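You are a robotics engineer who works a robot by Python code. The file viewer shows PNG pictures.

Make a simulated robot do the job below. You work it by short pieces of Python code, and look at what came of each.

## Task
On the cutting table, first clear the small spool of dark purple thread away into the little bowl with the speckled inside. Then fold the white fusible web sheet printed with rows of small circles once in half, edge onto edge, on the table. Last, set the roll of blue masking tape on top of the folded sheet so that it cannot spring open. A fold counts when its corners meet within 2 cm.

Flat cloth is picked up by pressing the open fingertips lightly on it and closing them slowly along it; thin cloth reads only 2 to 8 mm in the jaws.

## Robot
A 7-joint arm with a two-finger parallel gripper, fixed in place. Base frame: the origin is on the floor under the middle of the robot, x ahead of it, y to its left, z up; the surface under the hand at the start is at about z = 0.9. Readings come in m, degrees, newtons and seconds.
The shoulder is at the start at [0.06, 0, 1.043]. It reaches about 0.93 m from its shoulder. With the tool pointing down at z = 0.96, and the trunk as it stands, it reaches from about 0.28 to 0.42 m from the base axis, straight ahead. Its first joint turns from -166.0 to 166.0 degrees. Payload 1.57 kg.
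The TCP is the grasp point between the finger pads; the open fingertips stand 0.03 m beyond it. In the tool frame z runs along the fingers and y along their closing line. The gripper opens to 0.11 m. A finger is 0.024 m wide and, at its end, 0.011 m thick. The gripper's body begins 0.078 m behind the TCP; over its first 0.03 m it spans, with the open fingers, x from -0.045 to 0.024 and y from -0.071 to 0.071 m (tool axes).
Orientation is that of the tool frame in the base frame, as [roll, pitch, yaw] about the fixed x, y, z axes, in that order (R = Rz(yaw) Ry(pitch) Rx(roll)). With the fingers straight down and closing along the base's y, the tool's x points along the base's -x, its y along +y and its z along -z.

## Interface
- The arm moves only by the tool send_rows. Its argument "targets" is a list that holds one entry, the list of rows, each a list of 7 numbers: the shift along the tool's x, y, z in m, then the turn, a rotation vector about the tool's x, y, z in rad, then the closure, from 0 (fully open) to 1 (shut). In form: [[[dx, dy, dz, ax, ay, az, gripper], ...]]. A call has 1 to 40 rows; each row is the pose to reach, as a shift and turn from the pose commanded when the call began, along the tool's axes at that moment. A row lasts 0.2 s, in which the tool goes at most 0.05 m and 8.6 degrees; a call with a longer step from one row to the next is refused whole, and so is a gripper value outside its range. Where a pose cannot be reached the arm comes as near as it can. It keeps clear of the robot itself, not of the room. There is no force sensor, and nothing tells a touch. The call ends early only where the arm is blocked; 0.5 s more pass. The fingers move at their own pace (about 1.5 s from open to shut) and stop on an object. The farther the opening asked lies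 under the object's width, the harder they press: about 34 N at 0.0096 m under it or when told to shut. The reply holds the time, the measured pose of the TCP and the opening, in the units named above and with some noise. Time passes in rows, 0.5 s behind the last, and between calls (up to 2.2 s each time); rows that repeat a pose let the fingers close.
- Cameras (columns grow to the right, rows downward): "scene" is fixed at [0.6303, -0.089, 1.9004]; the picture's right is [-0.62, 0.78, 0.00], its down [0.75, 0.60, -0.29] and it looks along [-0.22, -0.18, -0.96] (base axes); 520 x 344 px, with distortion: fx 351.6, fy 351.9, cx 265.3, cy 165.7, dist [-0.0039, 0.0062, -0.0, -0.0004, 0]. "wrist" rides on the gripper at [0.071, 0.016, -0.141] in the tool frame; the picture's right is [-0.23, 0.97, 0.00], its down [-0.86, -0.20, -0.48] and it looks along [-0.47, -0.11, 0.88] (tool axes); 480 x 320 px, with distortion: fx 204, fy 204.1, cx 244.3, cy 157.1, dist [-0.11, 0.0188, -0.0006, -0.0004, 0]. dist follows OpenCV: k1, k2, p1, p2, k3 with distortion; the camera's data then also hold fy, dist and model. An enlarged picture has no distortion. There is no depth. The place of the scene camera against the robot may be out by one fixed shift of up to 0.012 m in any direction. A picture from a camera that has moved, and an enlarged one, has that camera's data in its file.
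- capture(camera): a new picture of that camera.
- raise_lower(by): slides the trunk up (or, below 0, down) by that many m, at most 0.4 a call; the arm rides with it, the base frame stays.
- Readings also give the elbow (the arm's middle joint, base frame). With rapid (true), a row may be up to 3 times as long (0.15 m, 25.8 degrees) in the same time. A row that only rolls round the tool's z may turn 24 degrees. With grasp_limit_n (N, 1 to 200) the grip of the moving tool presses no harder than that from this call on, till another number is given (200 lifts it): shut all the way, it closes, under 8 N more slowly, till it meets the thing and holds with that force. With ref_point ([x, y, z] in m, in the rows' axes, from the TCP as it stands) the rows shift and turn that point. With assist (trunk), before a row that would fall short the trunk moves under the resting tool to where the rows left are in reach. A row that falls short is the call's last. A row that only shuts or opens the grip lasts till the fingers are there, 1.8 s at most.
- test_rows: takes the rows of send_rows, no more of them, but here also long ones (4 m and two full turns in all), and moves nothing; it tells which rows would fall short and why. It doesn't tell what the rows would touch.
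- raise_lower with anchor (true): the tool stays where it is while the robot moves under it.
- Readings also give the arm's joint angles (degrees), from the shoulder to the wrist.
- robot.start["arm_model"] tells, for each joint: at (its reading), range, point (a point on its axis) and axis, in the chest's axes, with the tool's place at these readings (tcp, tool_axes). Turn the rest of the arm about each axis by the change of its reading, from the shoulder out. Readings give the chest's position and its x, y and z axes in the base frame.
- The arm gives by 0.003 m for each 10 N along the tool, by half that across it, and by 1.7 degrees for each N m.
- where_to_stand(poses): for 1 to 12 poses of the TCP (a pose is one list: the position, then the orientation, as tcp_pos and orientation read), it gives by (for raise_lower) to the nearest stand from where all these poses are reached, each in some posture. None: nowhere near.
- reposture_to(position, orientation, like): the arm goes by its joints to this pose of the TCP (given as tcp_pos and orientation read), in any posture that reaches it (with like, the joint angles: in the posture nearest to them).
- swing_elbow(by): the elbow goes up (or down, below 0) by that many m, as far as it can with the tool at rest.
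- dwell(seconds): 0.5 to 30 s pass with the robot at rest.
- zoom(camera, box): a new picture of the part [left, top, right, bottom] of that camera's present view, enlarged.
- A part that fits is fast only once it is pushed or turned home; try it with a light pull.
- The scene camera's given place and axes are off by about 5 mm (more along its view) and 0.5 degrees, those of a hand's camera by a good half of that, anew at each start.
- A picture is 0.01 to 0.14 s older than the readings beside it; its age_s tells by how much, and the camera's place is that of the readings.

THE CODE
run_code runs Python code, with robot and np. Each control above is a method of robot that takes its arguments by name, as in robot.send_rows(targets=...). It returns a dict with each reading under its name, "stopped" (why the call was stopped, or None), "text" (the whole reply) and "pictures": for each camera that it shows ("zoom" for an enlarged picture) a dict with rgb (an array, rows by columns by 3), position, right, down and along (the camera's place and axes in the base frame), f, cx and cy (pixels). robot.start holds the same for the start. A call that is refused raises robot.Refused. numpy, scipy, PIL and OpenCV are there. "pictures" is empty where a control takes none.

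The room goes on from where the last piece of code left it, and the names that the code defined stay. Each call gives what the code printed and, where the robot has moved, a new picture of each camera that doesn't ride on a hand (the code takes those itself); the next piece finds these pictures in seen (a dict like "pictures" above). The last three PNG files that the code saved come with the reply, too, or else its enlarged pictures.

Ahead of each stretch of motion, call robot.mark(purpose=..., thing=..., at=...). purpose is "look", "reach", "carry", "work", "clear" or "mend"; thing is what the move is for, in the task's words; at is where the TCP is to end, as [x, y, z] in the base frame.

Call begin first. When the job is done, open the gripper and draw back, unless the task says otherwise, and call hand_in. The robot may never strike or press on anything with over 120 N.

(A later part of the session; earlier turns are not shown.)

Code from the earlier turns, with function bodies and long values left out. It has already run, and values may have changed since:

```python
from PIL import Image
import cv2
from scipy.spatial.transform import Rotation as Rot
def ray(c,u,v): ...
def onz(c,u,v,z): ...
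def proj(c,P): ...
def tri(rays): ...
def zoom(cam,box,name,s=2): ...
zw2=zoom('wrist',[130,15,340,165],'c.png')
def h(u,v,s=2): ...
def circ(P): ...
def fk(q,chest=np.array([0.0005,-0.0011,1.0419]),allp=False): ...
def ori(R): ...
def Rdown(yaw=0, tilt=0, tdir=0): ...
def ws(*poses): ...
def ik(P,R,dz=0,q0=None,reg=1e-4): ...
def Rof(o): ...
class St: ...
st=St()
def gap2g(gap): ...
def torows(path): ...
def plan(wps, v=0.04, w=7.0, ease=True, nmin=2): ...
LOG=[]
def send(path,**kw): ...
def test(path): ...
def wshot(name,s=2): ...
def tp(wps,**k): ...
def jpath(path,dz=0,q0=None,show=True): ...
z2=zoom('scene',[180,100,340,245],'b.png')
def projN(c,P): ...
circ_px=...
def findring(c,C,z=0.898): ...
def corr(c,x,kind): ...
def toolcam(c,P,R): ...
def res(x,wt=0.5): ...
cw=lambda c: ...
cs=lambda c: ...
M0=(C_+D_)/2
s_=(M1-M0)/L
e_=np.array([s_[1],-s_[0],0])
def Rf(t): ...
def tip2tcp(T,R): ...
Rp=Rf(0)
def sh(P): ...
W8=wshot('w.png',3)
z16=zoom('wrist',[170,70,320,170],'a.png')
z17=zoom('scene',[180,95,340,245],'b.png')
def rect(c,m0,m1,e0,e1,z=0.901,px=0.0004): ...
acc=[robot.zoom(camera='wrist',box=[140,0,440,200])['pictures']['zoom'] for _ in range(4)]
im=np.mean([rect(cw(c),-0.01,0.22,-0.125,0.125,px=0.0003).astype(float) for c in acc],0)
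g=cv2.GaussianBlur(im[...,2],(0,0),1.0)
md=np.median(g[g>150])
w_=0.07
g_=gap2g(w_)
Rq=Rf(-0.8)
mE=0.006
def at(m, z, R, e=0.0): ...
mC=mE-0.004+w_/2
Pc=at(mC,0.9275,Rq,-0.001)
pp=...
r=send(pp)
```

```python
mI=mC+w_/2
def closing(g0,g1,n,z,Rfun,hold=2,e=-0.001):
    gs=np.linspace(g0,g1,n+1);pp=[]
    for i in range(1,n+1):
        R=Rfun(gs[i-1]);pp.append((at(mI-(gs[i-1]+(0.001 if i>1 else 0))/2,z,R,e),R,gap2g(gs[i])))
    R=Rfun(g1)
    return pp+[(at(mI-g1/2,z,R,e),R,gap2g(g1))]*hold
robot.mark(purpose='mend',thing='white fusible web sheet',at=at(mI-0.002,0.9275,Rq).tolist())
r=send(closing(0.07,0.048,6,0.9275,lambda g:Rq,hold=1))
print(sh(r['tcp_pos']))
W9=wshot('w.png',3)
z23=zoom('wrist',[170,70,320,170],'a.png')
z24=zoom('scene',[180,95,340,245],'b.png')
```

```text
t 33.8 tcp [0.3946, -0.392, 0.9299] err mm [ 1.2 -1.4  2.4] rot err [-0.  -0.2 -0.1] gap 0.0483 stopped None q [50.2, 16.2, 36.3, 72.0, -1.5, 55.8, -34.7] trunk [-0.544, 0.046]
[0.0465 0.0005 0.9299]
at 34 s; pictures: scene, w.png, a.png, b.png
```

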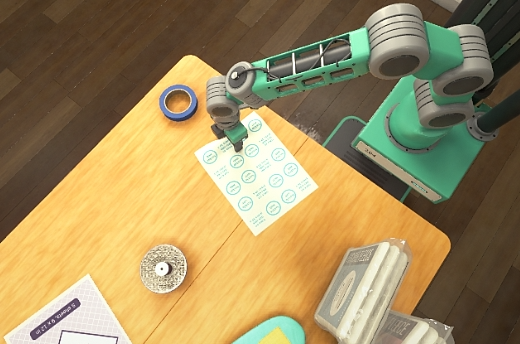

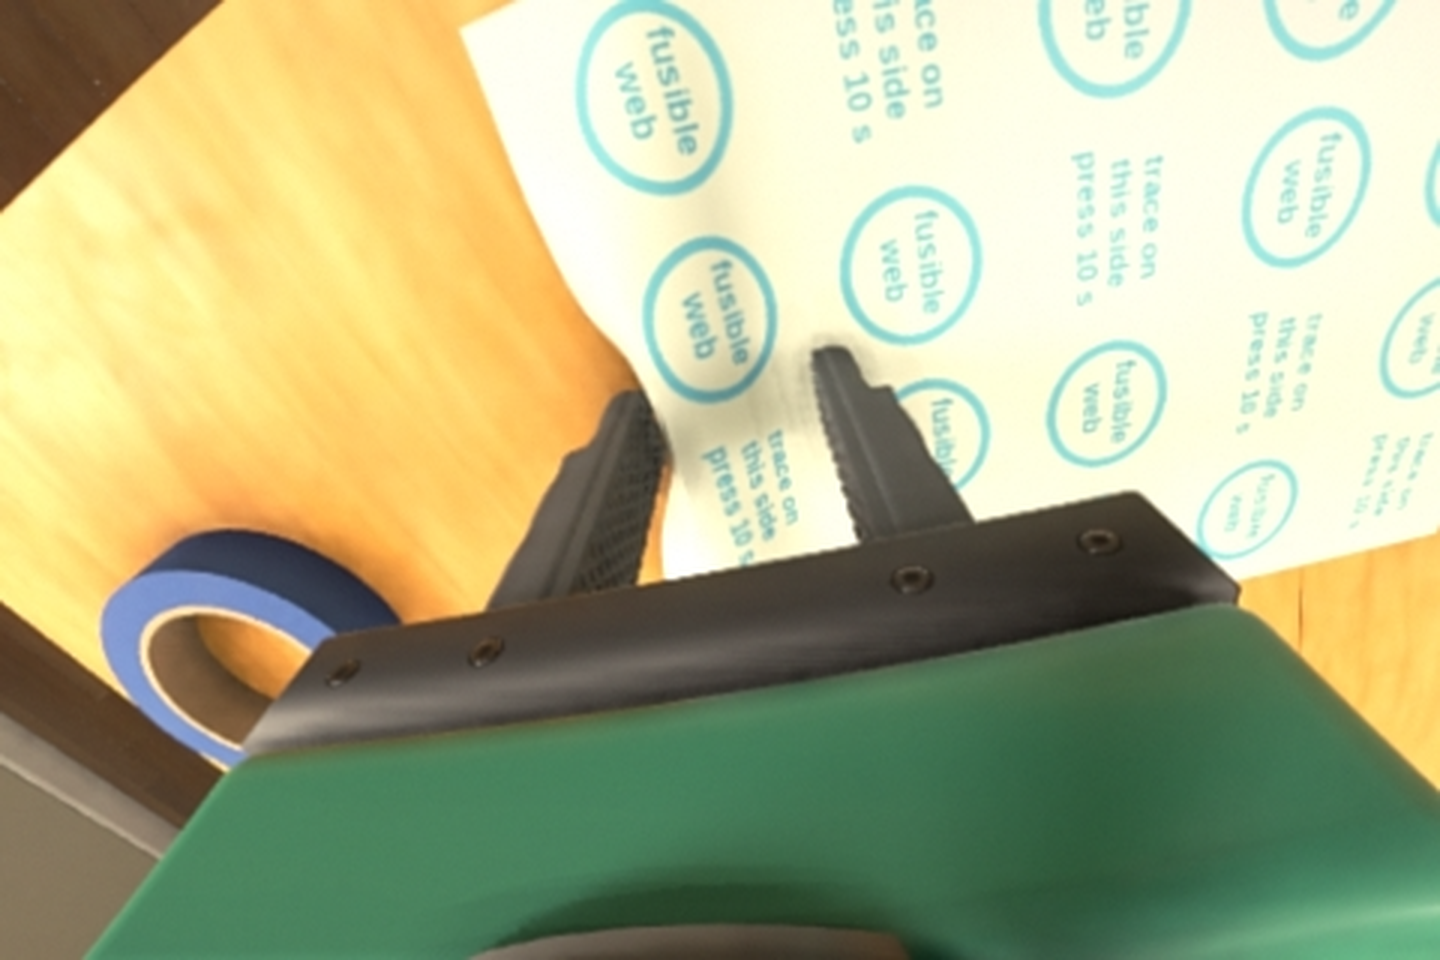

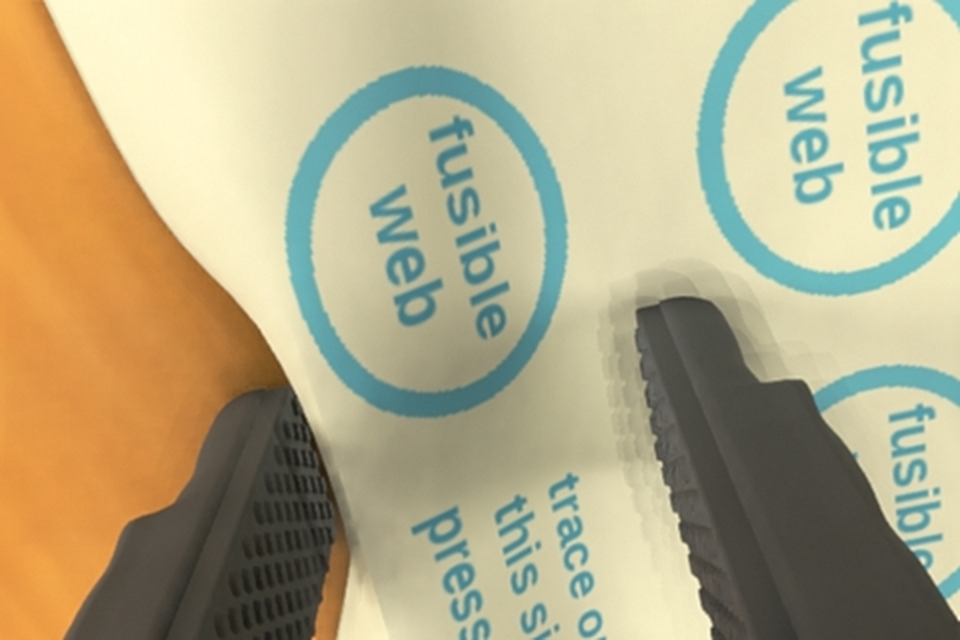

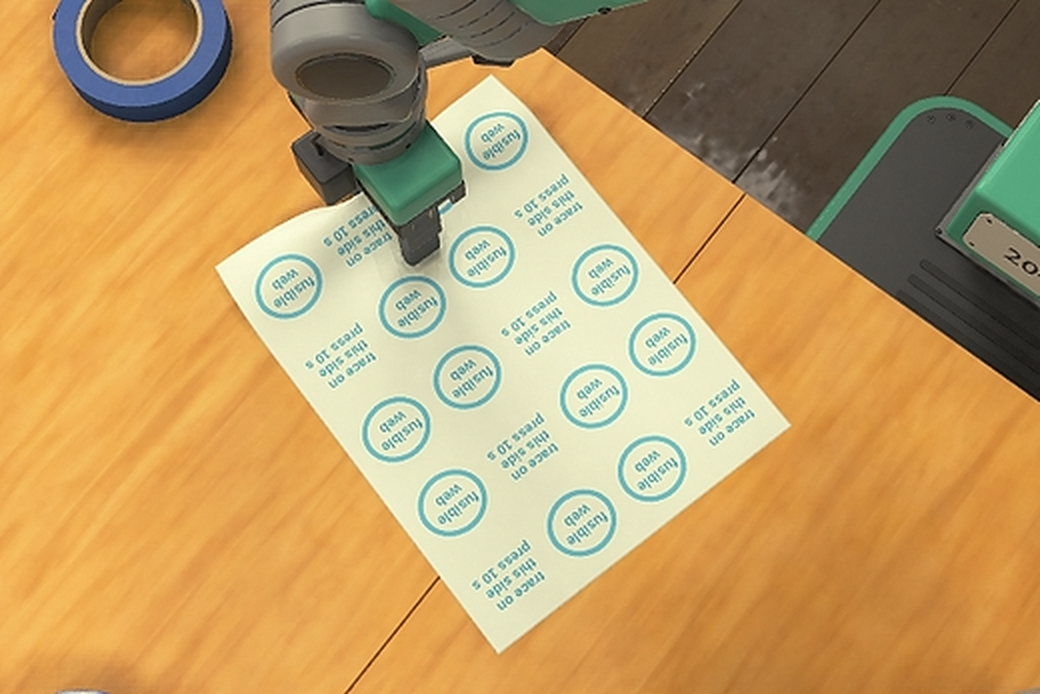

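```python
pp=closing(0.048,0.0,11,0.9277,lambda g:Rq,hold=2)
pp=[(P if (P-M0)@s_<mI-0.002 else at(mI-0.002,0.9277,Rq,-0.001),R,g) for P,R,g in pp]
r=send(pp)
print(sh(r['tcp_pos']))
W10=wshot('w.png',3)
z25=zoom('wrist',[170,70,320,170],'a.png')
z26=zoom('scene',[180,95,340,245],'b.png')
```

```text
t 37.2 tcp [0.3986, -0.3717, 0.9304] err mm [-0.2 -2.4  2.7] rot err [-0.2 -0.  -0. ] gap 0.0061 stopped None q [47.9, 13.5, 37.2, 74.9, -1.0, 54.6, -33.0] trunk [-0.544, 0.046]
[ 0.0672 -0.0006  0.9304]
at 37 s; pictures: scene, w.png, a.png, b.png
```

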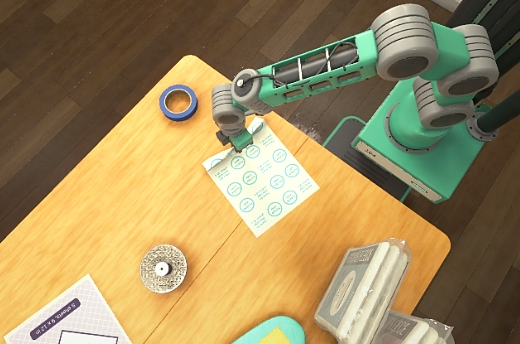

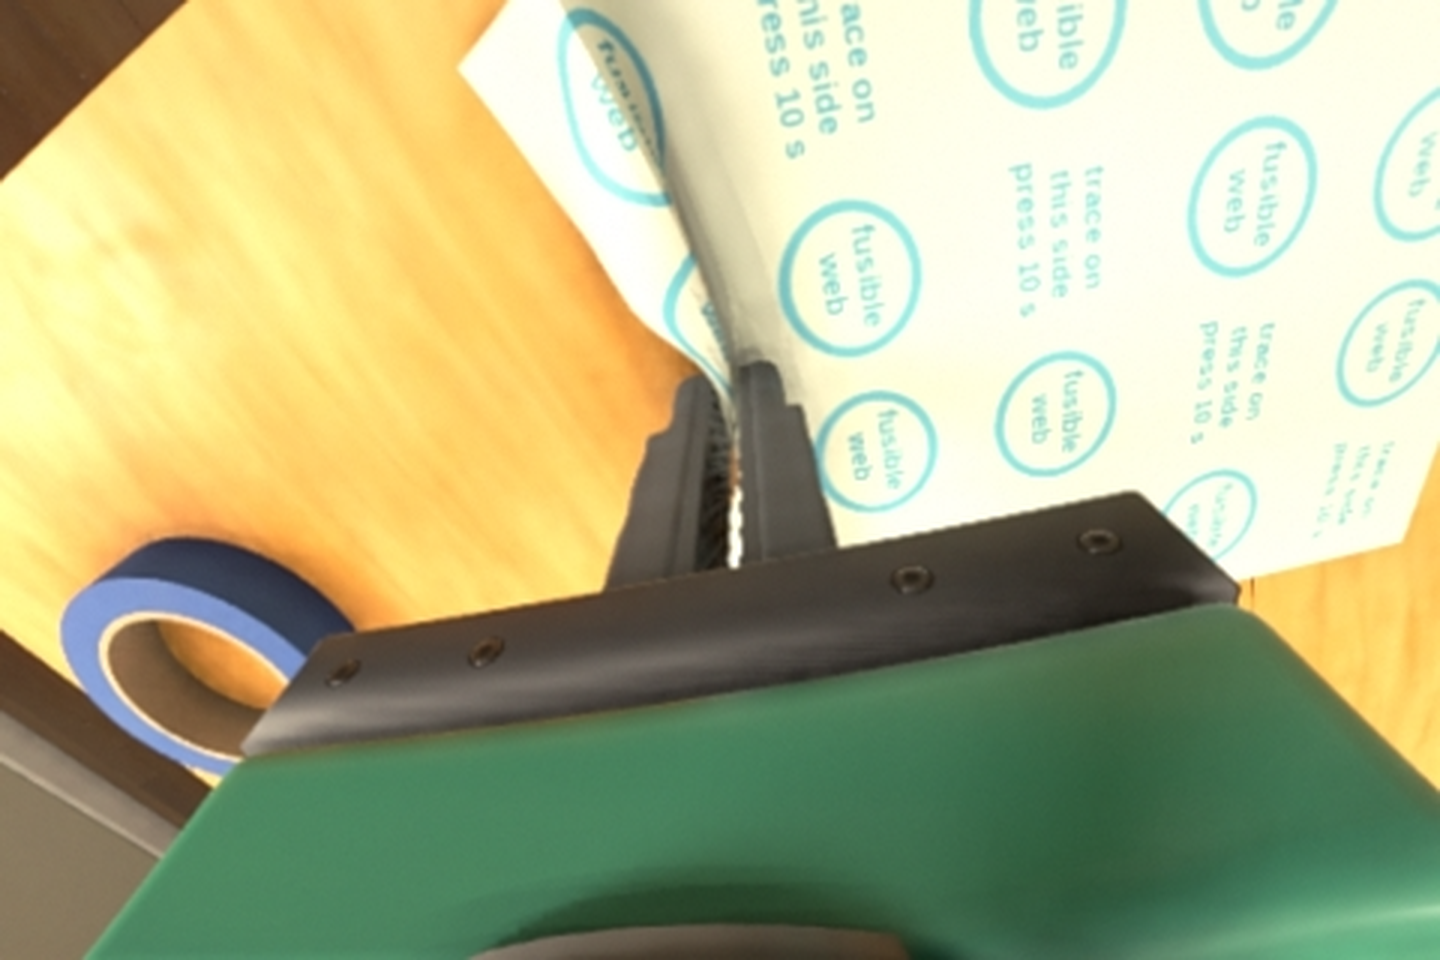

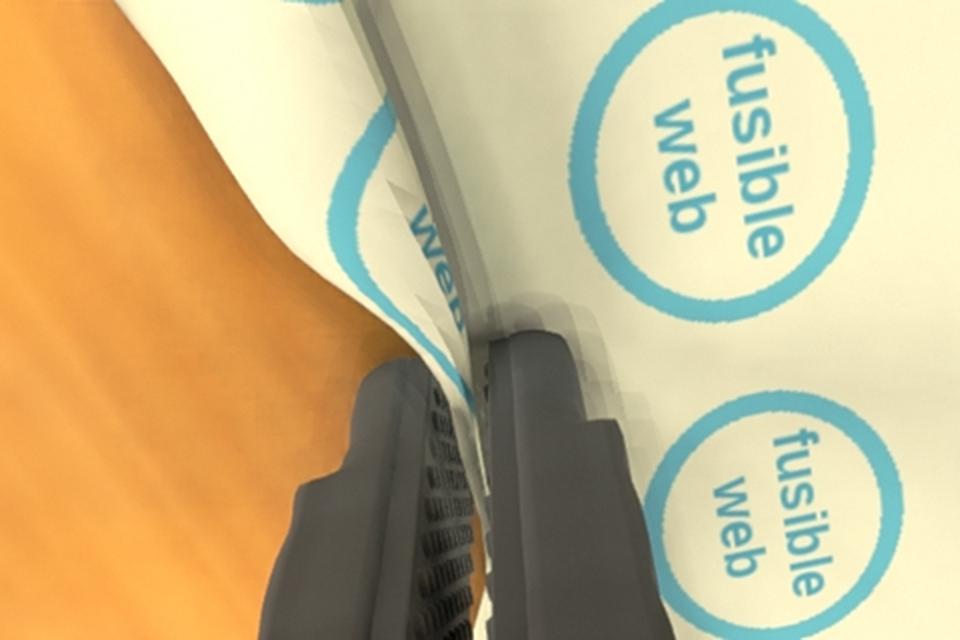

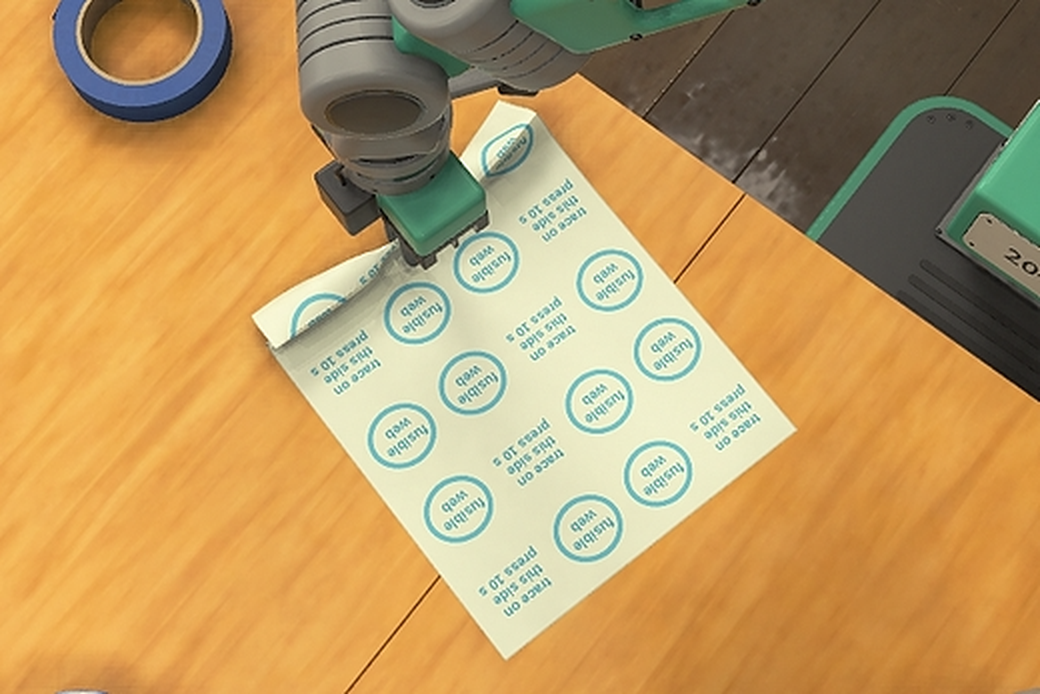

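```python
for q in [(796,430),(506,660)]: print(sh(onz(cs(z26),*h(*q),0.901)))
from scipy.optimize import minimize
Lr=0.241;N=40;dl=Lr/N
def shape(th): # th from far edge toward the grip; th=0 is heading -s, 90 up, 180 heading +s
    return np.r_[0,np.cumsum(-np.cos(th))*dl],np.r_[0,np.cumsum(np.sin(th))*dl]
def solve(th,c,m,hh,phi,free=False):
    B=c**3;kp=2e3
    def E(th):
        x,z=shape(th);d=np.diff(np.r_[th,phi]);wt=np.ones(N);wt[-1]=2
        pen=np.minimum(z,0);kx=0 if free else 2e3
        e=0.5*B/dl*(wt*d*d).sum()+dl*z.sum()+0.5*kp*(pen**2).sum()+0.5*2e3*(z[-1]-hh)**2+0.5*kx*(x[-1]-m)**2
        gz=dl+kp*pen;gz[-1]+=2e3*(z[-1]-hh);Gz=np.cumsum(gz[::-1])[::-1][1:]
        g=Gz*np.cos(th)*dl+kx*(x[-1]-m)*np.sin(th)*dl
        g-=B/dl*wt*d;g[1:]+=B/dl*(wt*d)[:-1]
        return e*1e3,g*1e3
    r=minimize(E,th,jac=True,method='L-BFGS-B',options=dict(maxiter=4000,ftol=1e-13,gtol=1e-8))
    x,z=shape(r.x);return r.x,x,z,-2e3*(x[-1]-m),(z<0.0005).sum()*dl
FE=0.312
path=[(0.075,0.025,90),(0.09,0.055,95),(0.115,0.08,105),(0.145,0.095,117),(0.18,0.09,128),(0.21,0.072,135),(0.235,0.045,138),(0.248,0.02,138),(0.25,0.008,138)]
from PIL import ImageDraw
img=Image.new('RGB',(1000,900),'white');dr=ImageDraw.Draw(img)
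for j,c in enumerate((0.02,0.03,0.045)):
    th=np.zeros(N);th[-2:]=0.5;print('c',c)
    for m,hh,phi in path:
        th,x,z,F,lc=solve(th,c,m-FE,hh,np.radians(phi))
        print(m,hh,phi,'pull/weight',round(F/Lr,2),'lying',round(lc,3))
        dr.line([(100+(a+FE)*2500,290+300*j-b*2500) for a,b in zip(x,z)],fill='black')
img.save('a.png')
```

```text
[ 0.3128 -0.1155  0.901 ]
[0.3149 0.1132 0.901 ]
c 0.02
0.075 0.025 90 pull/weight -1.85 lying 0.127
0.09 0.055 95 pull/weight -0.52 lying 0.127
0.115 0.08 105 pull/weight -0.19 lying 0.133
0.145 0.095 117 pull/weight -0.04 lying 0.133
0.18 0.09 128 pull/weight 0.06 lying 0.145
0.21 0.072 135 pull/weight 0.08 lying 0.145
0.235 0.045 138 pull/weight 0.05 lying 0.145
0.248 0.02 138 pull/weight -0.01 lying 0.151
0.25 0.008 138 pull/weight -0.0 lying 0.157
c 0.03
0.075 0.025 90 pull/weight -3.47 lying 0.096
0.09 0.055 95 pull/weight -0.74 lying 0.114
0.115 0.08 105 pull/weight -0.23 lying 0.12
0.145 0.095 117 pull/weight -0.04 lying 0.127
0.18 0.09 128 pull/weight 0.09 lying 0.133
0.21 0.072 135 pull/weight 0.12 lying 0.139
0.235 0.045 138 pull/weight 0.07 lying 0.139
0.248 0.02 138 pull/weight 0.0 lying 0.133
0.25 0.008 138 pull/weight -0.03 lying 0.133
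c 0.045
0.075 0.025 90 pull/weight -7.15 lying 0.048
0.09 0.055 95 pull/weight -1.27 lying 0.09
0.115 0.08 105 pull/weight -0.32 lying 0.108
0.145 0.095 117 pull/weight -0.02 lying 0.114
0.18 0.09 128 pull/weight 0.18 lying 0.127
0.21 0.072 135 pull/weight 0.19 lying 0.133
0.235 0.045 138 pull/weight 0.06 lying 0.133
0.248 0.02 138 pull/weight -0.1 lying 0.127
0.25 0.008 138 pull/weight -0.2 lying 0.127
at 37 s; pictures: a.png
```

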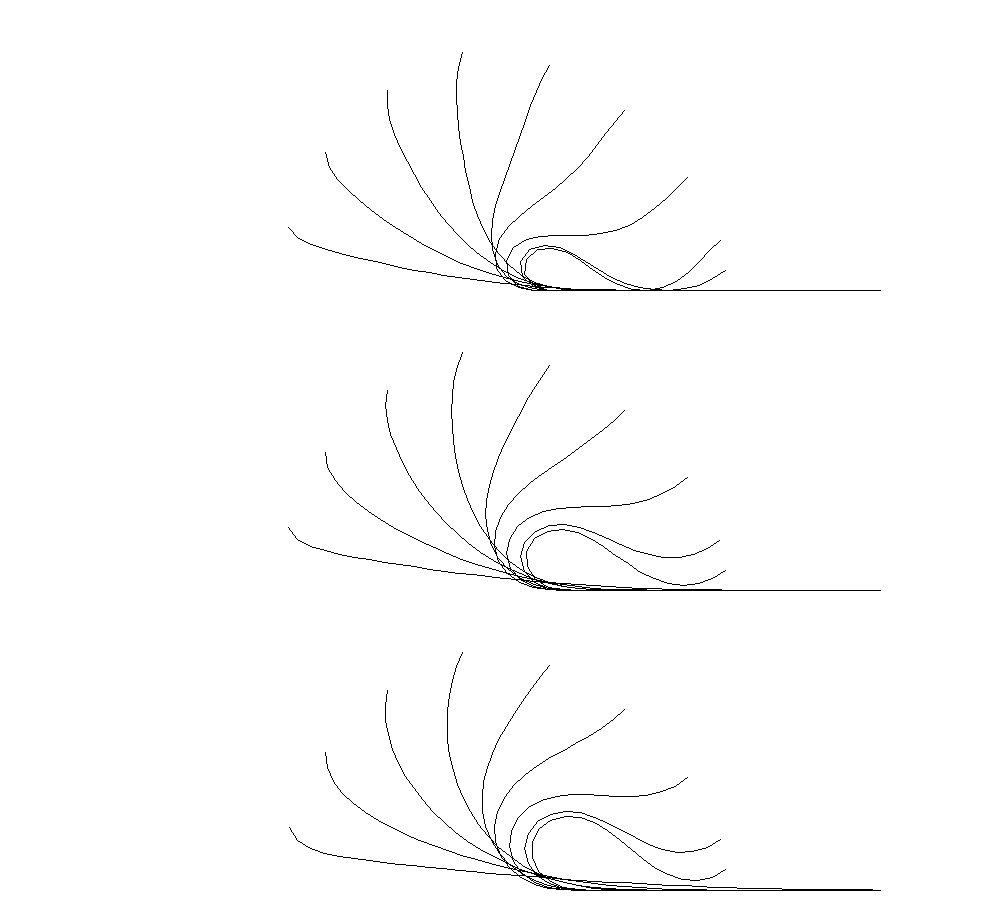

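```python
def tipw(m,hh,t,e=-0.001,g=1.0,yaw=0):
    R=Rot.from_euler('z',yaw,degrees=True).as_matrix()@Rf(t);T=M0+m*s_+e*e_;T[2]=0.9005+hh
    return (tip2tcp(T,R),R,g)
wps=[tipw(0.072,0.005,0),tipw(0.087,0.026,3),tipw(0.108,0.055,9),tipw(0.133,0.078,18),tipw(0.16,0.088,28),tipw(0.19,0.082,37),tipw(0.215,0.064,42),tipw(0.236,0.038,45)]
pp=plan(wps,v=0.016,w=4)
Pend=tipw(0.25,0.01,45)
t_=robot.test_rows(targets=[torows(pp+[Pend])])['text'];print(len(pp),t_)
if 'every row' in t_:
    robot.mark(purpose='work',thing='white fusible web sheet',at=Pend[0].tolist())
    r=send(pp)
    W11=wshot('w.png',3)
    z27=zoom('scene',[200,125,340,245],'b.png')
```

```text
18 every row is in reach
t 41.1 tcp [0.4466, -0.1873, 0.9587] err mm [ 1.9  0.1 -1. ] rot err [ 0.2  0.  -0.1] gap 0.0016 stopped None q [-6.1, 11.3, 41.0, 86.3, 60.7, 40.9, -21.8] trunk [-0.544, 0.046]
at 41 s; pictures: scene, w.png, b.png
```

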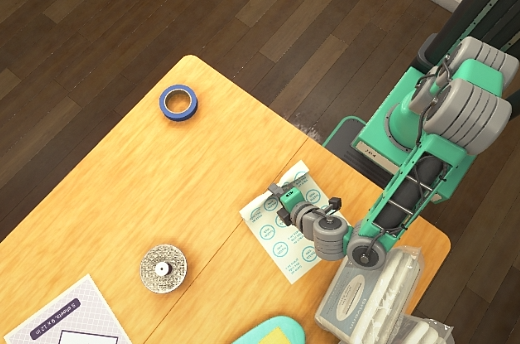

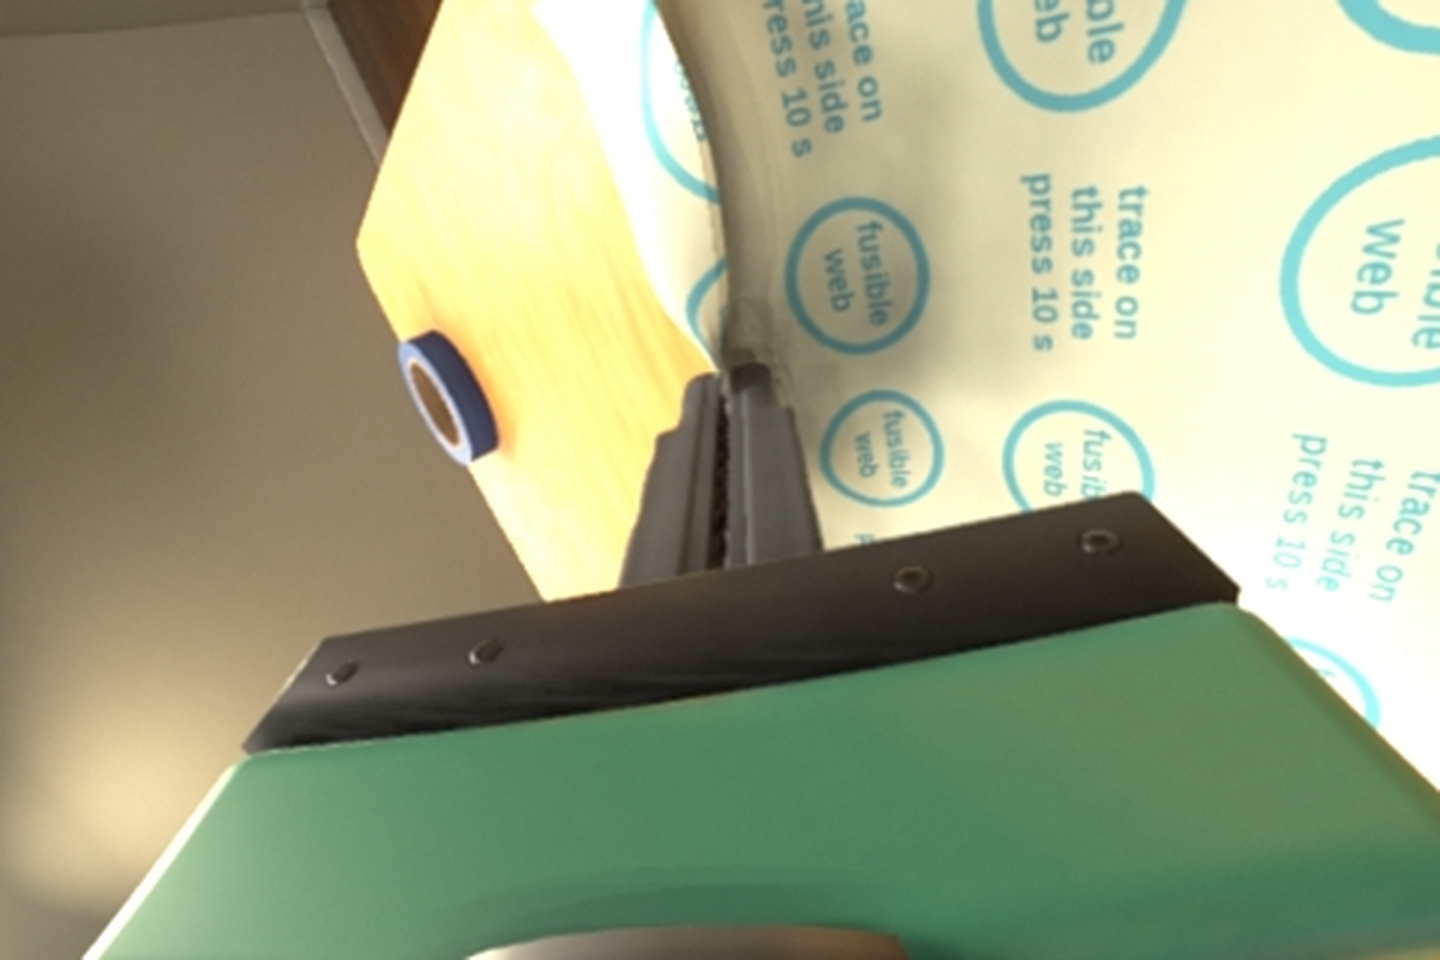

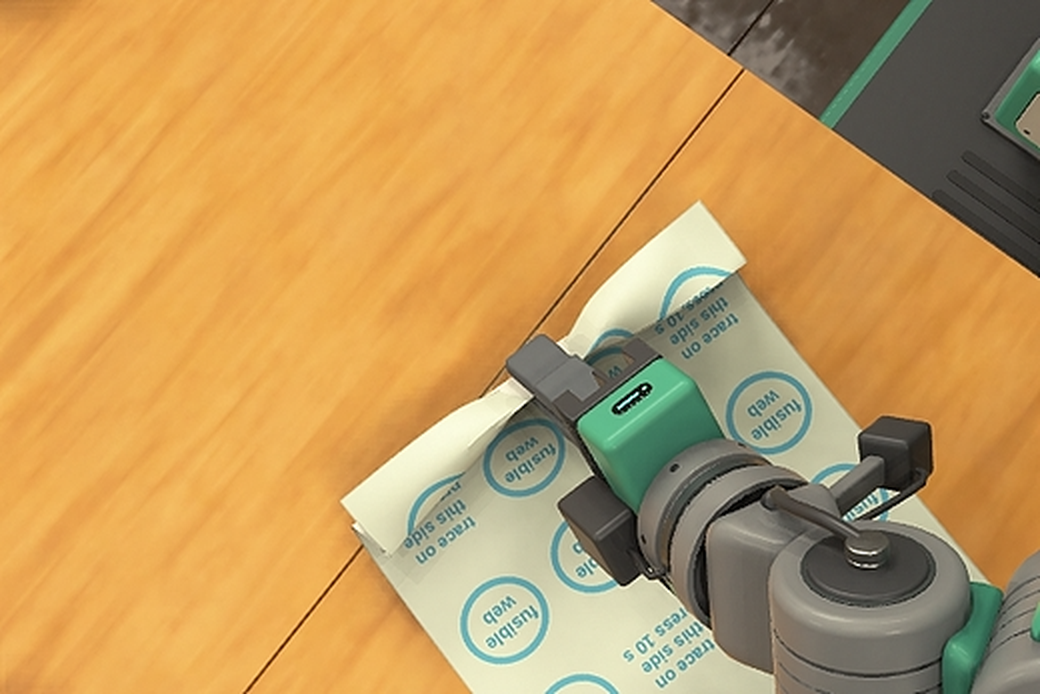

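```python
z28=zoom('scene',[225,150,365,295],'a.png')
z29=zoom('wrist',[190,80,310,160],'b.png')
z30=zoom('scene',[232,190,292,235],'c.png')
```

```text
at 41 s; pictures: a.png, b.png, c.png
```

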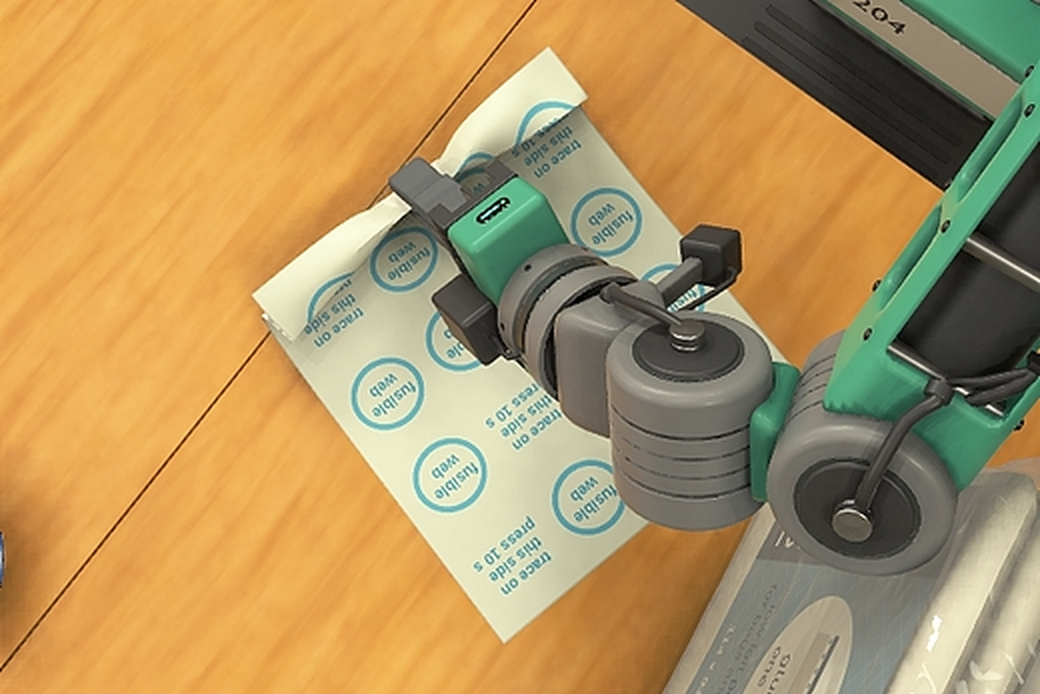

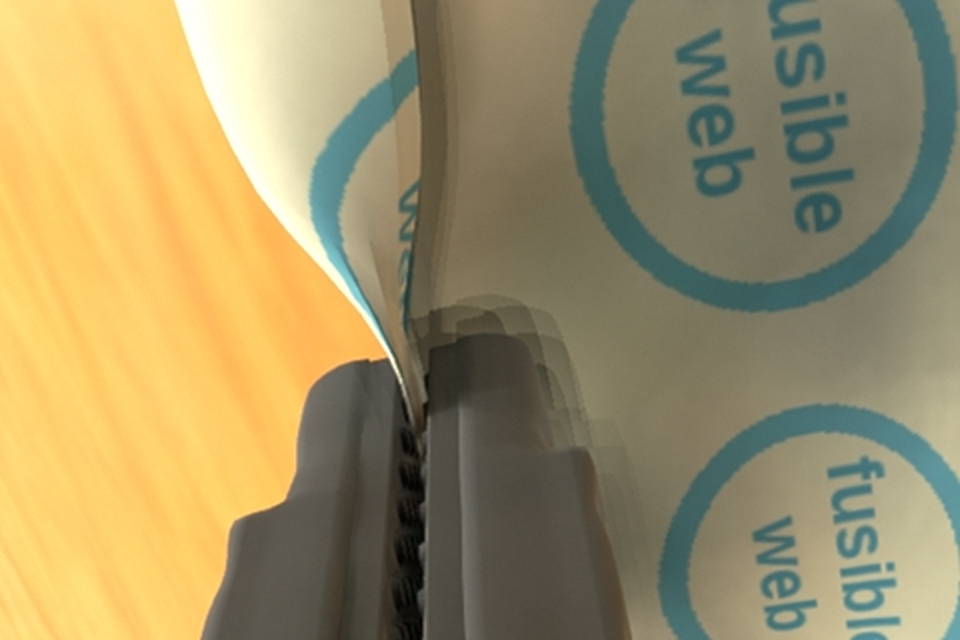

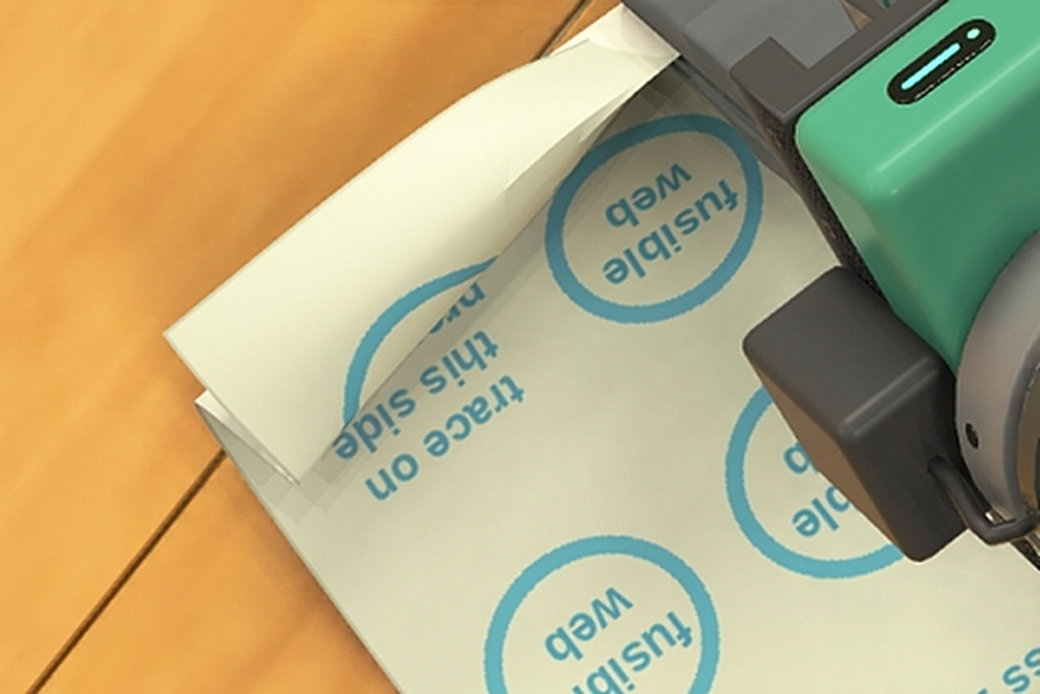

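```python
z31=zoom('scene',[265,150,325,195],'a.png')
z32=zoom('wrist',[150,0,300,100],'b.png')
z33=zoom('wrist',[230,0,480,250],'c.png')
```

```text
at 41 s; pictures: a.png, b.png, c.png
```

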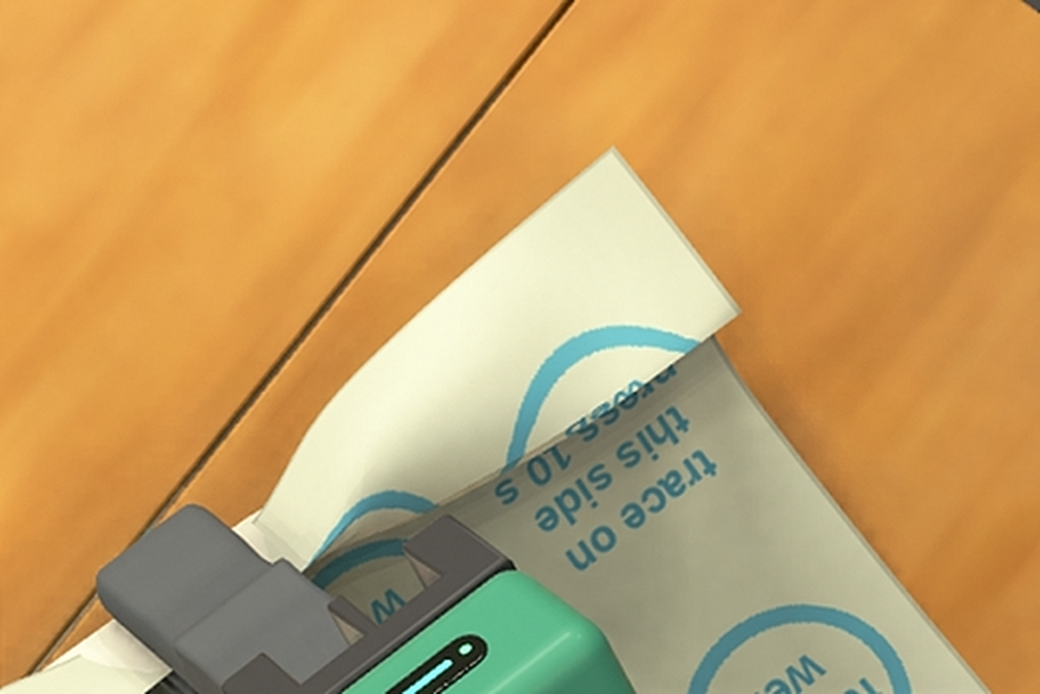

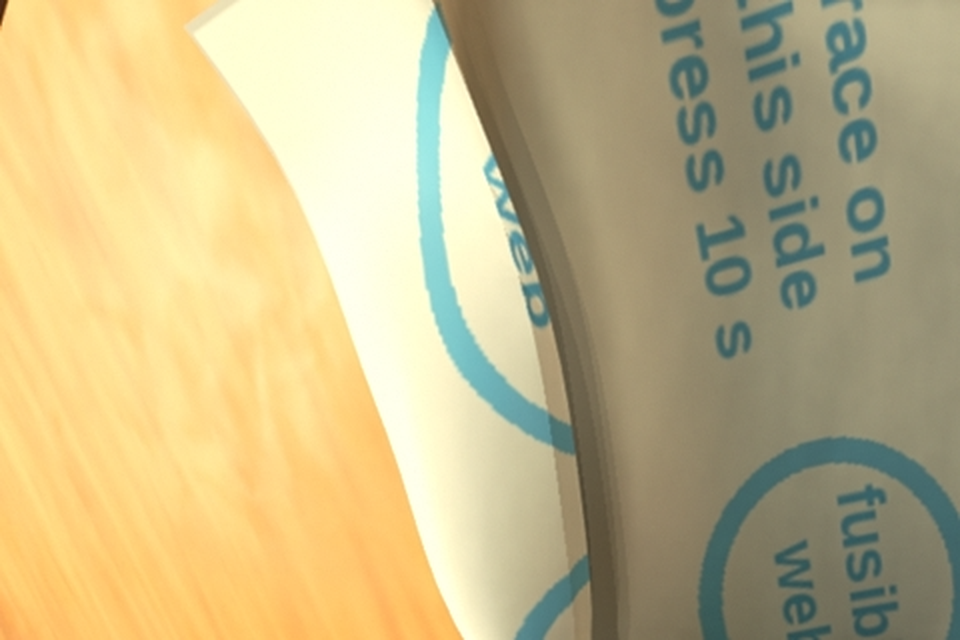

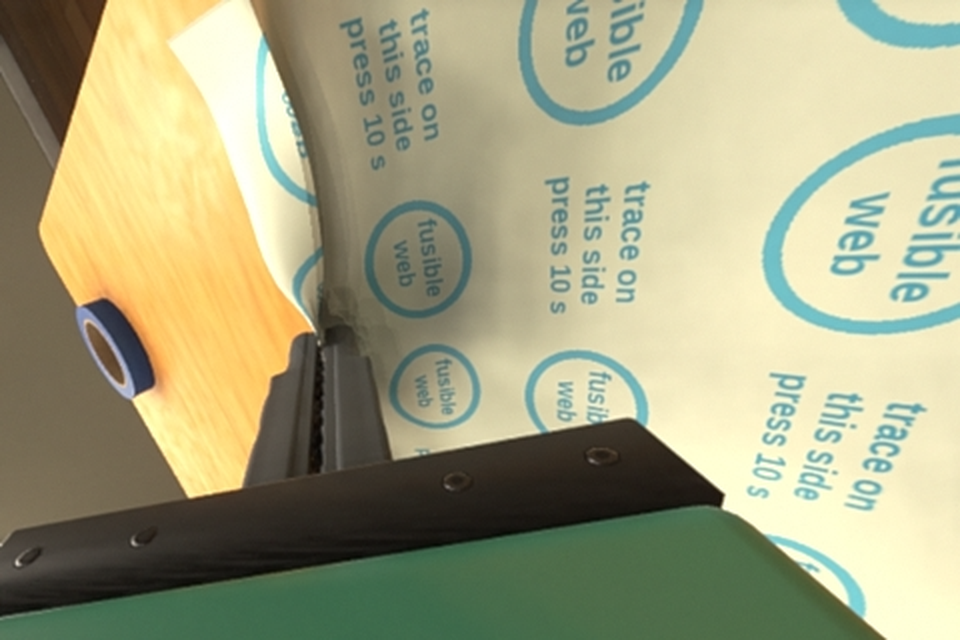

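```python
def T2(c1,q1,c2,q2,s1=2,s2=2):
    P,e=tri([ray(cs(c1),*h(*q1,s1)),ray(cw(c2),*h(*q2,s2))]);return sh(P),round(e[0],4)
print('c2r3',T2(z28,(403,259),z33,(436,385)))
print('D',T2(z31,(613,147),z32,(187,27)))
for n,q in dict(c3r1=(606,222),c3r4=(388,393),c4r4=(450,474),c5r3=(588,497),B=(503,641)).items(): print(n,sh(onz(cs(z28),*h(*q),0.901)))
for n,q in dict(c2r2=(418,258),c2r3=(436,385),c3r3=(585,398),c4r2=(895,222)).items(): print(n,[sh(onz(cw(z33),*h(*q),z)) for z in (0.901,0.91,0.92)])
for n,q in dict(C=(165,333),apex=(297,484),valley=(196,403)).items(): print(n,[sh(onz(cs(z30),*h(*q),z)) for z in (0.92,0.94,0.96)])
for n,q in dict(D=(613,147),apex=(741,312)).items(): print(n,[sh(onz(cs(z31),*h(*q),z)) for z in (0.92,0.94,0.96)])
print('flat circles',[sh(onz(cw(zw2),*h(*q),0.901))[:2] for q in circ_px])
r=LOG[-1];print('tip',sh(np.array(r['tcp_pos'])+0.03*Rof(r['orientation'])[:,2]))
```

```text
c2r3 (array([0.2638, 0.0261, 0.9084]), np.float64(0.0009))
D (array([ 0.2248, -0.1095,  0.9627]), np.float64(0.0005))
c3r1 [ 0.32   -0.0845  0.901 ]
c3r4 [0.3205 0.081  0.901 ]
c4r4 [0.3786 0.0809 0.901 ]
c5r3 [0.4368 0.0262 0.901 ]
B [0.4681 0.1137 0.901 ]
c2r2 [array([ 0.2568, -0.0275,  0.901 ]), array([ 0.2635, -0.0299,  0.91  ]), array([ 0.2709, -0.0326,  0.92  ])]
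c2r3 [array([0.2576, 0.0305, 0.901 ]), array([0.2642, 0.0246, 0.91  ]), array([0.2715, 0.0181, 0.92  ])]
c3r3 [array([0.32 , 0.024, 0.901]), array([0.3228, 0.0185, 0.91  ]), array([0.326 , 0.0124, 0.92  ])]
c4r2 [array([ 0.3767, -0.0305,  0.901 ]), array([ 0.3761, -0.0327,  0.91  ]), array([ 0.3755, -0.0352,  0.92  ])]
C [array([0.2293, 0.1103, 0.92  ]), array([0.2328, 0.1111, 0.94  ]), array([0.2362, 0.112 , 0.96  ])]
apex [array([0.2655, 0.1077, 0.92  ]), array([0.2682, 0.1086, 0.94  ]), array([0.2709, 0.1094, 0.96  ])]
valley [array([0.2429, 0.1134, 0.92  ]), array([0.246 , 0.1141, 0.94  ]), array([0.2492, 0.1149, 0.96  ])]
D [array([ 0.2169, -0.1219,  0.92  ]), array([ 0.2206, -0.1164,  0.94  ]), array([ 0.2243, -0.1108,  0.96  ])]
apex [array([ 0.2565, -0.1205,  0.92  ]), array([ 0.2593, -0.1149,  0.94  ]), array([ 0.2622, -0.1093,  0.96  ])]
flat circles [array([ 0.041, -0.085]), array([ 0.1577, -0.0849]), array([ 0.2156, -0.085 ]), array([ 0.041 , -0.0302]), array([ 0.0995, -0.0298]), array([ 0.2159, -0.0299]), array([ 0.2734, -0.03  ]), array([0.0992, 0.0249]), array([0.1572, 0.0249]), array([0.2733, 0.0249]), array([0.0409, 0.0817]), array([0.157, 0.08 ]), array([0.2152, 0.0794])]
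tip [0.2366 0.0007 0.9374]
at 41 s; pictures: none, as the robot has not moved
```

```python
a_=0.0203;NS=12
def chain(th): # th: direction of each link from the grip on; 0 = +s, -90 = down
    return np.r_[0,np.cumsum(np.cos(th))*a_],np.r_[0,np.cumsum(np.sin(th))*a_]
def step(th,c,law,m,hh,tilt,xend=None,Fx=0.0):
    B=c**3/a_;kp=300.;kx=300.;t0=-np.pi/2-np.radians(tilt)
    def E(th):
        x,z=chain(th);x=x+m;z=z+hh;d=np.diff(np.r_[t0,th])
        if law=='lin': eb=0.5*B*(d*d).sum();gb=B*d
        else: eb=B*(1-np.cos(d)).sum();gb=B*np.sin(d)
        wz=np.full(NS+1,a_);wz[-1]/=2
        pen=np.minimum(z,0);e=eb+(wz*z).sum()+0.5*kp*(pen**2).sum()
        if xend is not None: e+=0.5*kx*(x[-1]-xend)**2;gx=kx*(x[-1]-xend)
        else: e-=Fx*x[-1];gx=-Fx
        Gz=np.cumsum((wz+kp*pen)[::-1])[::-1][1:]
        g=Gz*np.cos(th)*a_-gx*np.sin(th)*a_+gb;g[:-1]-=gb[1:]
        return e*1e3,g*1e3
    r=minimize(E,th,jac=True,method='L-BFGS-B',options=dict(maxiter=2000,ftol=1e-14,gtol=1e-8))
    x,z=chain(r.x);x=x+m;z=z+hh
    Nn=-kp*np.minimum(z,0).sum();F=kx*(x[-1]-xend) if xend is not None else -Fx
    return r.x,x,z,F,Nn
def sim(path,c,law,mu,th=None,xend=None,ds=0.004):
    path=np.array(path,float);d=np.r_[0,np.cumsum(np.hypot(np.diff(path[:,0]),np.diff(path[:,1]))+np.abs(np.diff(path[:,2]))*0.0005)]
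    ss=np.linspace(0,d[-1],int(d[-1]/ds)+2);pts=np.c_[[np.interp(ss,d,path[:,k]) for k in range(3)]].T
    if th is None: th=np.zeros(NS)
    if xend is None: xend=pts[0,0]+chain(th)[0][-1]
    out=[]
    for m,hh,t in pts:
        th2,x,z,F,Nn=step(th,c,law,m,hh,t,xend)
        k=0
        while abs(F)>mu*Nn+1e-4 and k<60:
            xend+=np.sign(F)*0.0005;th2,x,z,F,Nn=step(th2,c,law,m,hh,t,xend);k+=1
        th=th2;out.append((m,hh,t,xend,F/max(Nn,1e-6),x,z))
    return out,th
P1=[(0.069,0,0),(0.072,0.005,0),(0.087,0.026,3),(0.108,0.055,9),(0.133,0.078,18),(0.16,0.088,28),(0.19,0.082,37),(0.215,0.064,42),(0.236,0.037,45)]
import time;t0=time.time()
for law in ('lin','sin'):
    for c in (0.02,0.028,0.036,0.045):
        o,_=sim(P1,c,law,9.);pk=max(x[4] for x in o)
        o2,th=sim(P1,c,law,0.15,ds=0.008);x,z=o2[-1][5:]
        print(law,c,'mu needed',round(pk,2),'slip',round(o2[-1][3],3),'col2',x[2].round(3),z[2].round(4),'col3 z',z[5].round(4),np.degrees(th[:5]).round())
print(time.time()-t0)
```

```text
lin 0.02 mu needed 1.41 slip 0.313 col2 0.205 0.0126 col3 z -0.0002 [-127. -156. -193. -186.  -73.]
lin 0.028 mu needed 1.24 slip 0.317 col2 0.197 0.0279 col3 z -0.0002 [-157. -177. -179. -141.  -48.]
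lin 0.036 mu needed 1.17 slip 0.372 col2 0.197 0.0272 col3 z -0.0002 [-169. -163. -107.  -24.    0.]
lin 0.045 mu needed 1.02 slip 0.449 col2 0.246 0.002 col3 z -0.0001 [-99. -48.  -7.   1.   0.]
sin 0.02 mu needed 1.44 slip 0.332 col2 0.209 0.0068 col3 z -0.0001 [-126. -138. -160. -180.    0.]
sin 0.028 mu needed 1.33 slip 0.329 col2 0.206 0.01 col3 z -0.0001 [-133. -143. -160. -171.   -0.]
sin 0.036 mu needed 1.16 slip 0.327 col2 0.203 0.0139 col3 z -0.0002 [-140. -150. -160. -160.   -0.]
sin 0.045 mu needed 1.13 slip 0.448 col2 0.245 0.0021 col3 z -0.0001 [-103.  -48.   -7.    1.    0.]
15.443204164505005
at 41 s; pictures: none, as the robot has not moved
```

```python
def step(th,c,law,m,hh,tilt,xend=None,Fx=0.0):
    B=c**3/a_;kp=300.;kx=300.
    t0=(-np.pi/2 if law in('lin','sin') else 0)-np.radians(tilt)
    wb=np.ones(NS);wb[0]=0 if law=='pin' else 1
    wz=np.full(NS+1,a_);wz[-1]/=2
    def E(th):
        x,z=chain(th);x=x+m;z=z+hh;d=np.diff(np.r_[t0,th])
        if law!='sin': eb=0.5*B*(wb*d*d).sum();gb=B*d*wb
        else: eb=B*(1-np.cos(d)).sum();gb=B*np.sin(d)
        pen=np.minimum(z,0);e=eb+(wz*z).sum()+0.5*kp*(pen**2).sum()
        e+=0.5*kx*(x[-1]-xend)**2;gx=kx*(x[-1]-xend)
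        Gz=np.cumsum((wz+kp*pen)[::-1])[::-1][1:]
        g=Gz*np.cos(th)*a_-gx*np.sin(th)*a_+gb;g[:-1]-=gb[1:]
        return e*1e3,g*1e3
    r=minimize(E,th,jac=True,method='L-BFGS-B',options=dict(maxiter=2000,ftol=1e-14,gtol=1e-8))
    x,z=chain(r.x);x=x+m;z=z+hh
    return r.x,x,z,kx*(x[-1]-xend),-kp*np.minimum(z,0).sum()
for law in ('pin','plastic'):
    for c in (0.025,0.033,0.042):
        for mu in (0.2,0.35,0.5):
            o2,th=sim(P1,c,law,mu,ds=0.008);x,z=o2[-1][5:]
            print(law,c,mu,'end',round(o2[-1][3],3),'col2',x[2].round(3),z[2].round(4),np.degrees(th[:5]).round())
```

```text
pin 0.025 0.2 end 0.317 col2 0.197 0.0266 [-158. -172. -178. -145.  -45.]
pin 0.025 0.35 end 0.313 col2 0.197 0.0262 [-157. -172. -180. -152.  -56.]
pin 0.025 0.5 end 0.313 col2 0.197 0.0262 [-157. -172. -180. -152.  -56.]
pin 0.033 0.2 end 0.32 col2 0.195 0.037 [-180. -180. -166. -123.  -48.]
pin 0.033 0.35 end 0.313 col2 0.195 0.0359 [-178. -179. -170. -135.  -62.]
pin 0.033 0.5 end 0.313 col2 0.195 0.0359 [-178. -179. -170. -135.  -62.]
pin 0.042 0.2 end 0.324 col2 0.196 0.0419 [-191. -183. -160. -113.  -49.]
pin 0.042 0.35 end 0.323 col2 0.196 0.0423 [-191. -184. -161. -115.  -52.]
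pin 0.042 0.5 end 0.313 col2 0.196 0.044 [-193. -187. -168. -128.  -68.]
plastic 0.025 0.2 end 0.321 col2 0.21 0.0131 [-108. -167. -199. -176.  -65.]
plastic 0.025 0.35 end 0.313 col2 0.221 0.0047 [ -87. -144. -196. -199. -124.]
plastic 0.025 0.5 end 0.313 col2 0.221 0.0047 [ -87. -144. -196. -199. -124.]
plastic 0.033 0.2 end 0.327 col2 0.205 0.0195 [-121. -180. -192. -146.  -39.]
plastic 0.033 0.35 end 0.324 col2 0.206 0.0192 [-120. -179. -194. -152.  -46.]
plastic 0.033 0.5 end 0.313 col2 0.207 0.0173 [-117. -176. -197. -171.  -81.]
plastic 0.042 0.2 end 0.467 col2 0.265 0.009 [-49. -39. -21.  -5.   0.]
plastic 0.042 0.35 end 0.331 col2 0.203 0.0232 [-129. -186. -187. -125.  -28.]
plastic 0.042 0.5 end 0.328 col2 0.204 0.0227 [-127. -185. -190. -135.  -37.]
at 41 s; pictures: none, as the robot has not moved
```

```python
fits=[]
t0=time.time()
for law,cs_,mus in (('plastic',(0.036,0.042,0.05,0.06),(0.1,0.2,0.35,0.5)),('pin',(0.042,0.05,0.06),(0.1,0.2,0.35)),('sin',(0.042,0.055),(0.1,0.2,0.35))):
    for c in cs_:
        for mu in mus:
            o2,th=sim(P1,c,law,mu,ds=0.01);x,z=o2[-1][5:]
            if o2[-1][3]>0.44:
                print(law,c,mu,'end',round(o2[-1][3],3),'col2',x[2].round(3),z[2].round(4),np.degrees(th[:5]).round())
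                fits.append((law,c,mu,th,o2[-1][3]))
print(time.time()-t0)
```

```text
plastic 0.036 0.1 end 0.466 col2 0.264 0.0078 [-51. -41. -21.  -2.   0.]
plastic 0.036 0.2 end 0.465 col2 0.263 0.0069 [-54. -43. -20.  -0.   0.]
plastic 0.042 0.1 end 0.468 col2 0.266 0.0102 [-46. -37. -22.  -7.  -0.]
plastic 0.042 0.2 end 0.467 col2 0.265 0.009 [-49. -39. -21.  -5.   0.]
plastic 0.05 0.1 end 0.469 col2 0.267 0.0116 [-43. -35. -23. -10.  -1.]
plastic 0.05 0.2 end 0.468 col2 0.267 0.011 [-44. -36. -23.  -9.  -0.]
plastic 0.05 0.35 end 0.467 col2 0.266 0.0098 [-47. -38. -22.  -7.  -0.]
plastic 0.06 0.1 end 0.47 col2 0.269 0.0129 [-41. -32. -22. -12.  -4.]
plastic 0.06 0.2 end 0.469 col2 0.268 0.0124 [-42. -33. -22. -11.  -3.]
plastic 0.06 0.35 end 0.469 col2 0.268 0.0118 [-43. -34. -22. -10.  -2.]
plastic 0.06 0.5 end 0.468 col2 0.267 0.0107 [-45. -36. -22.  -9.  -0.]
pin 0.042 0.1 end 0.467 col2 0.266 0.0095 [-48. -38. -21.  -6.  -0.]
pin 0.05 0.1 end 0.469 col2 0.268 0.0116 [-42. -35. -23. -10.  -1.]
pin 0.05 0.2 end 0.468 col2 0.267 0.011 [-44. -36. -23.  -9.  -0.]
pin 0.06 0.1 end 0.471 col2 0.27 0.0147 [-36. -31. -23. -14.  -6.]
pin 0.06 0.2 end 0.47 col2 0.269 0.014 [-37. -32. -23. -13.  -4.]
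sin 0.042 0.1 end 0.45 col2 0.247 0.0023 [-98. -46.  -7.   0.   0.]
sin 0.055 0.1 end 0.452 col2 0.249 0.0028 [-94. -43.  -9.   0.   1.]
sin 0.055 0.2 end 0.448 col2 0.245 0.0021 [-103.  -48.   -8.    1.    1.]
49.52873206138611
at 41 s; pictures: none, as the robot has not moved
```

```python
sel=[f for f in fits if (f[0],f[1],f[2]) in (('plastic',0.036,0.2),('plastic',0.042,0.2),('plastic',0.042,0.1),('plastic',0.05,0.35),('pin',0.042,0.1))]
def draw(outs,name='a.png'):
    img=Image.new('RGB',(1500,330*((len(outs)+2)//3)),'white');dr=ImageDraw.Draw(img)
    for j,(lab,o) in enumerate(outs):
        ox,oy=20+500*(j%3),320+330*(j//3);dr.text((ox,oy-310),lab,fill='red')
        for k in list(range(0,len(o),5))+[len(o)-1]:
            x,z=o[k][5:];dr.line([(ox+a*950,oy-b*950) for a,b in zip(x,z)],fill='black' if k<len(o)-1 else 'red')
    img.save(name)
outs=[]
t0=time.time()
for H,T in ((0.12,65),(0.15,65),(0.17,65)):
    PA=[(0.236,0.037,45),(0.15,0.09,45),(0.12+ (H-0.12)*0.8,H,55),(0.19+(H-0.12)*0.4,H,T),(0.23,H*0.75,T),(0.245,0.06,55),(0.25,0.02,45)]
    for law,c,mu,th,xe in sel[:3]:
        o,th2=sim(PA,c,law,mu,th=th,xend=xe,ds=0.01)
        outs.append((f'{H} {T} {law} {c} {mu} min {min(x[3] for x in o):.3f} end {o[-1][3]:.3f}',o))
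draw(outs);print(time.time()-t0)
```

```text
44.58098220825195
at 41 s; pictures: a.png
```

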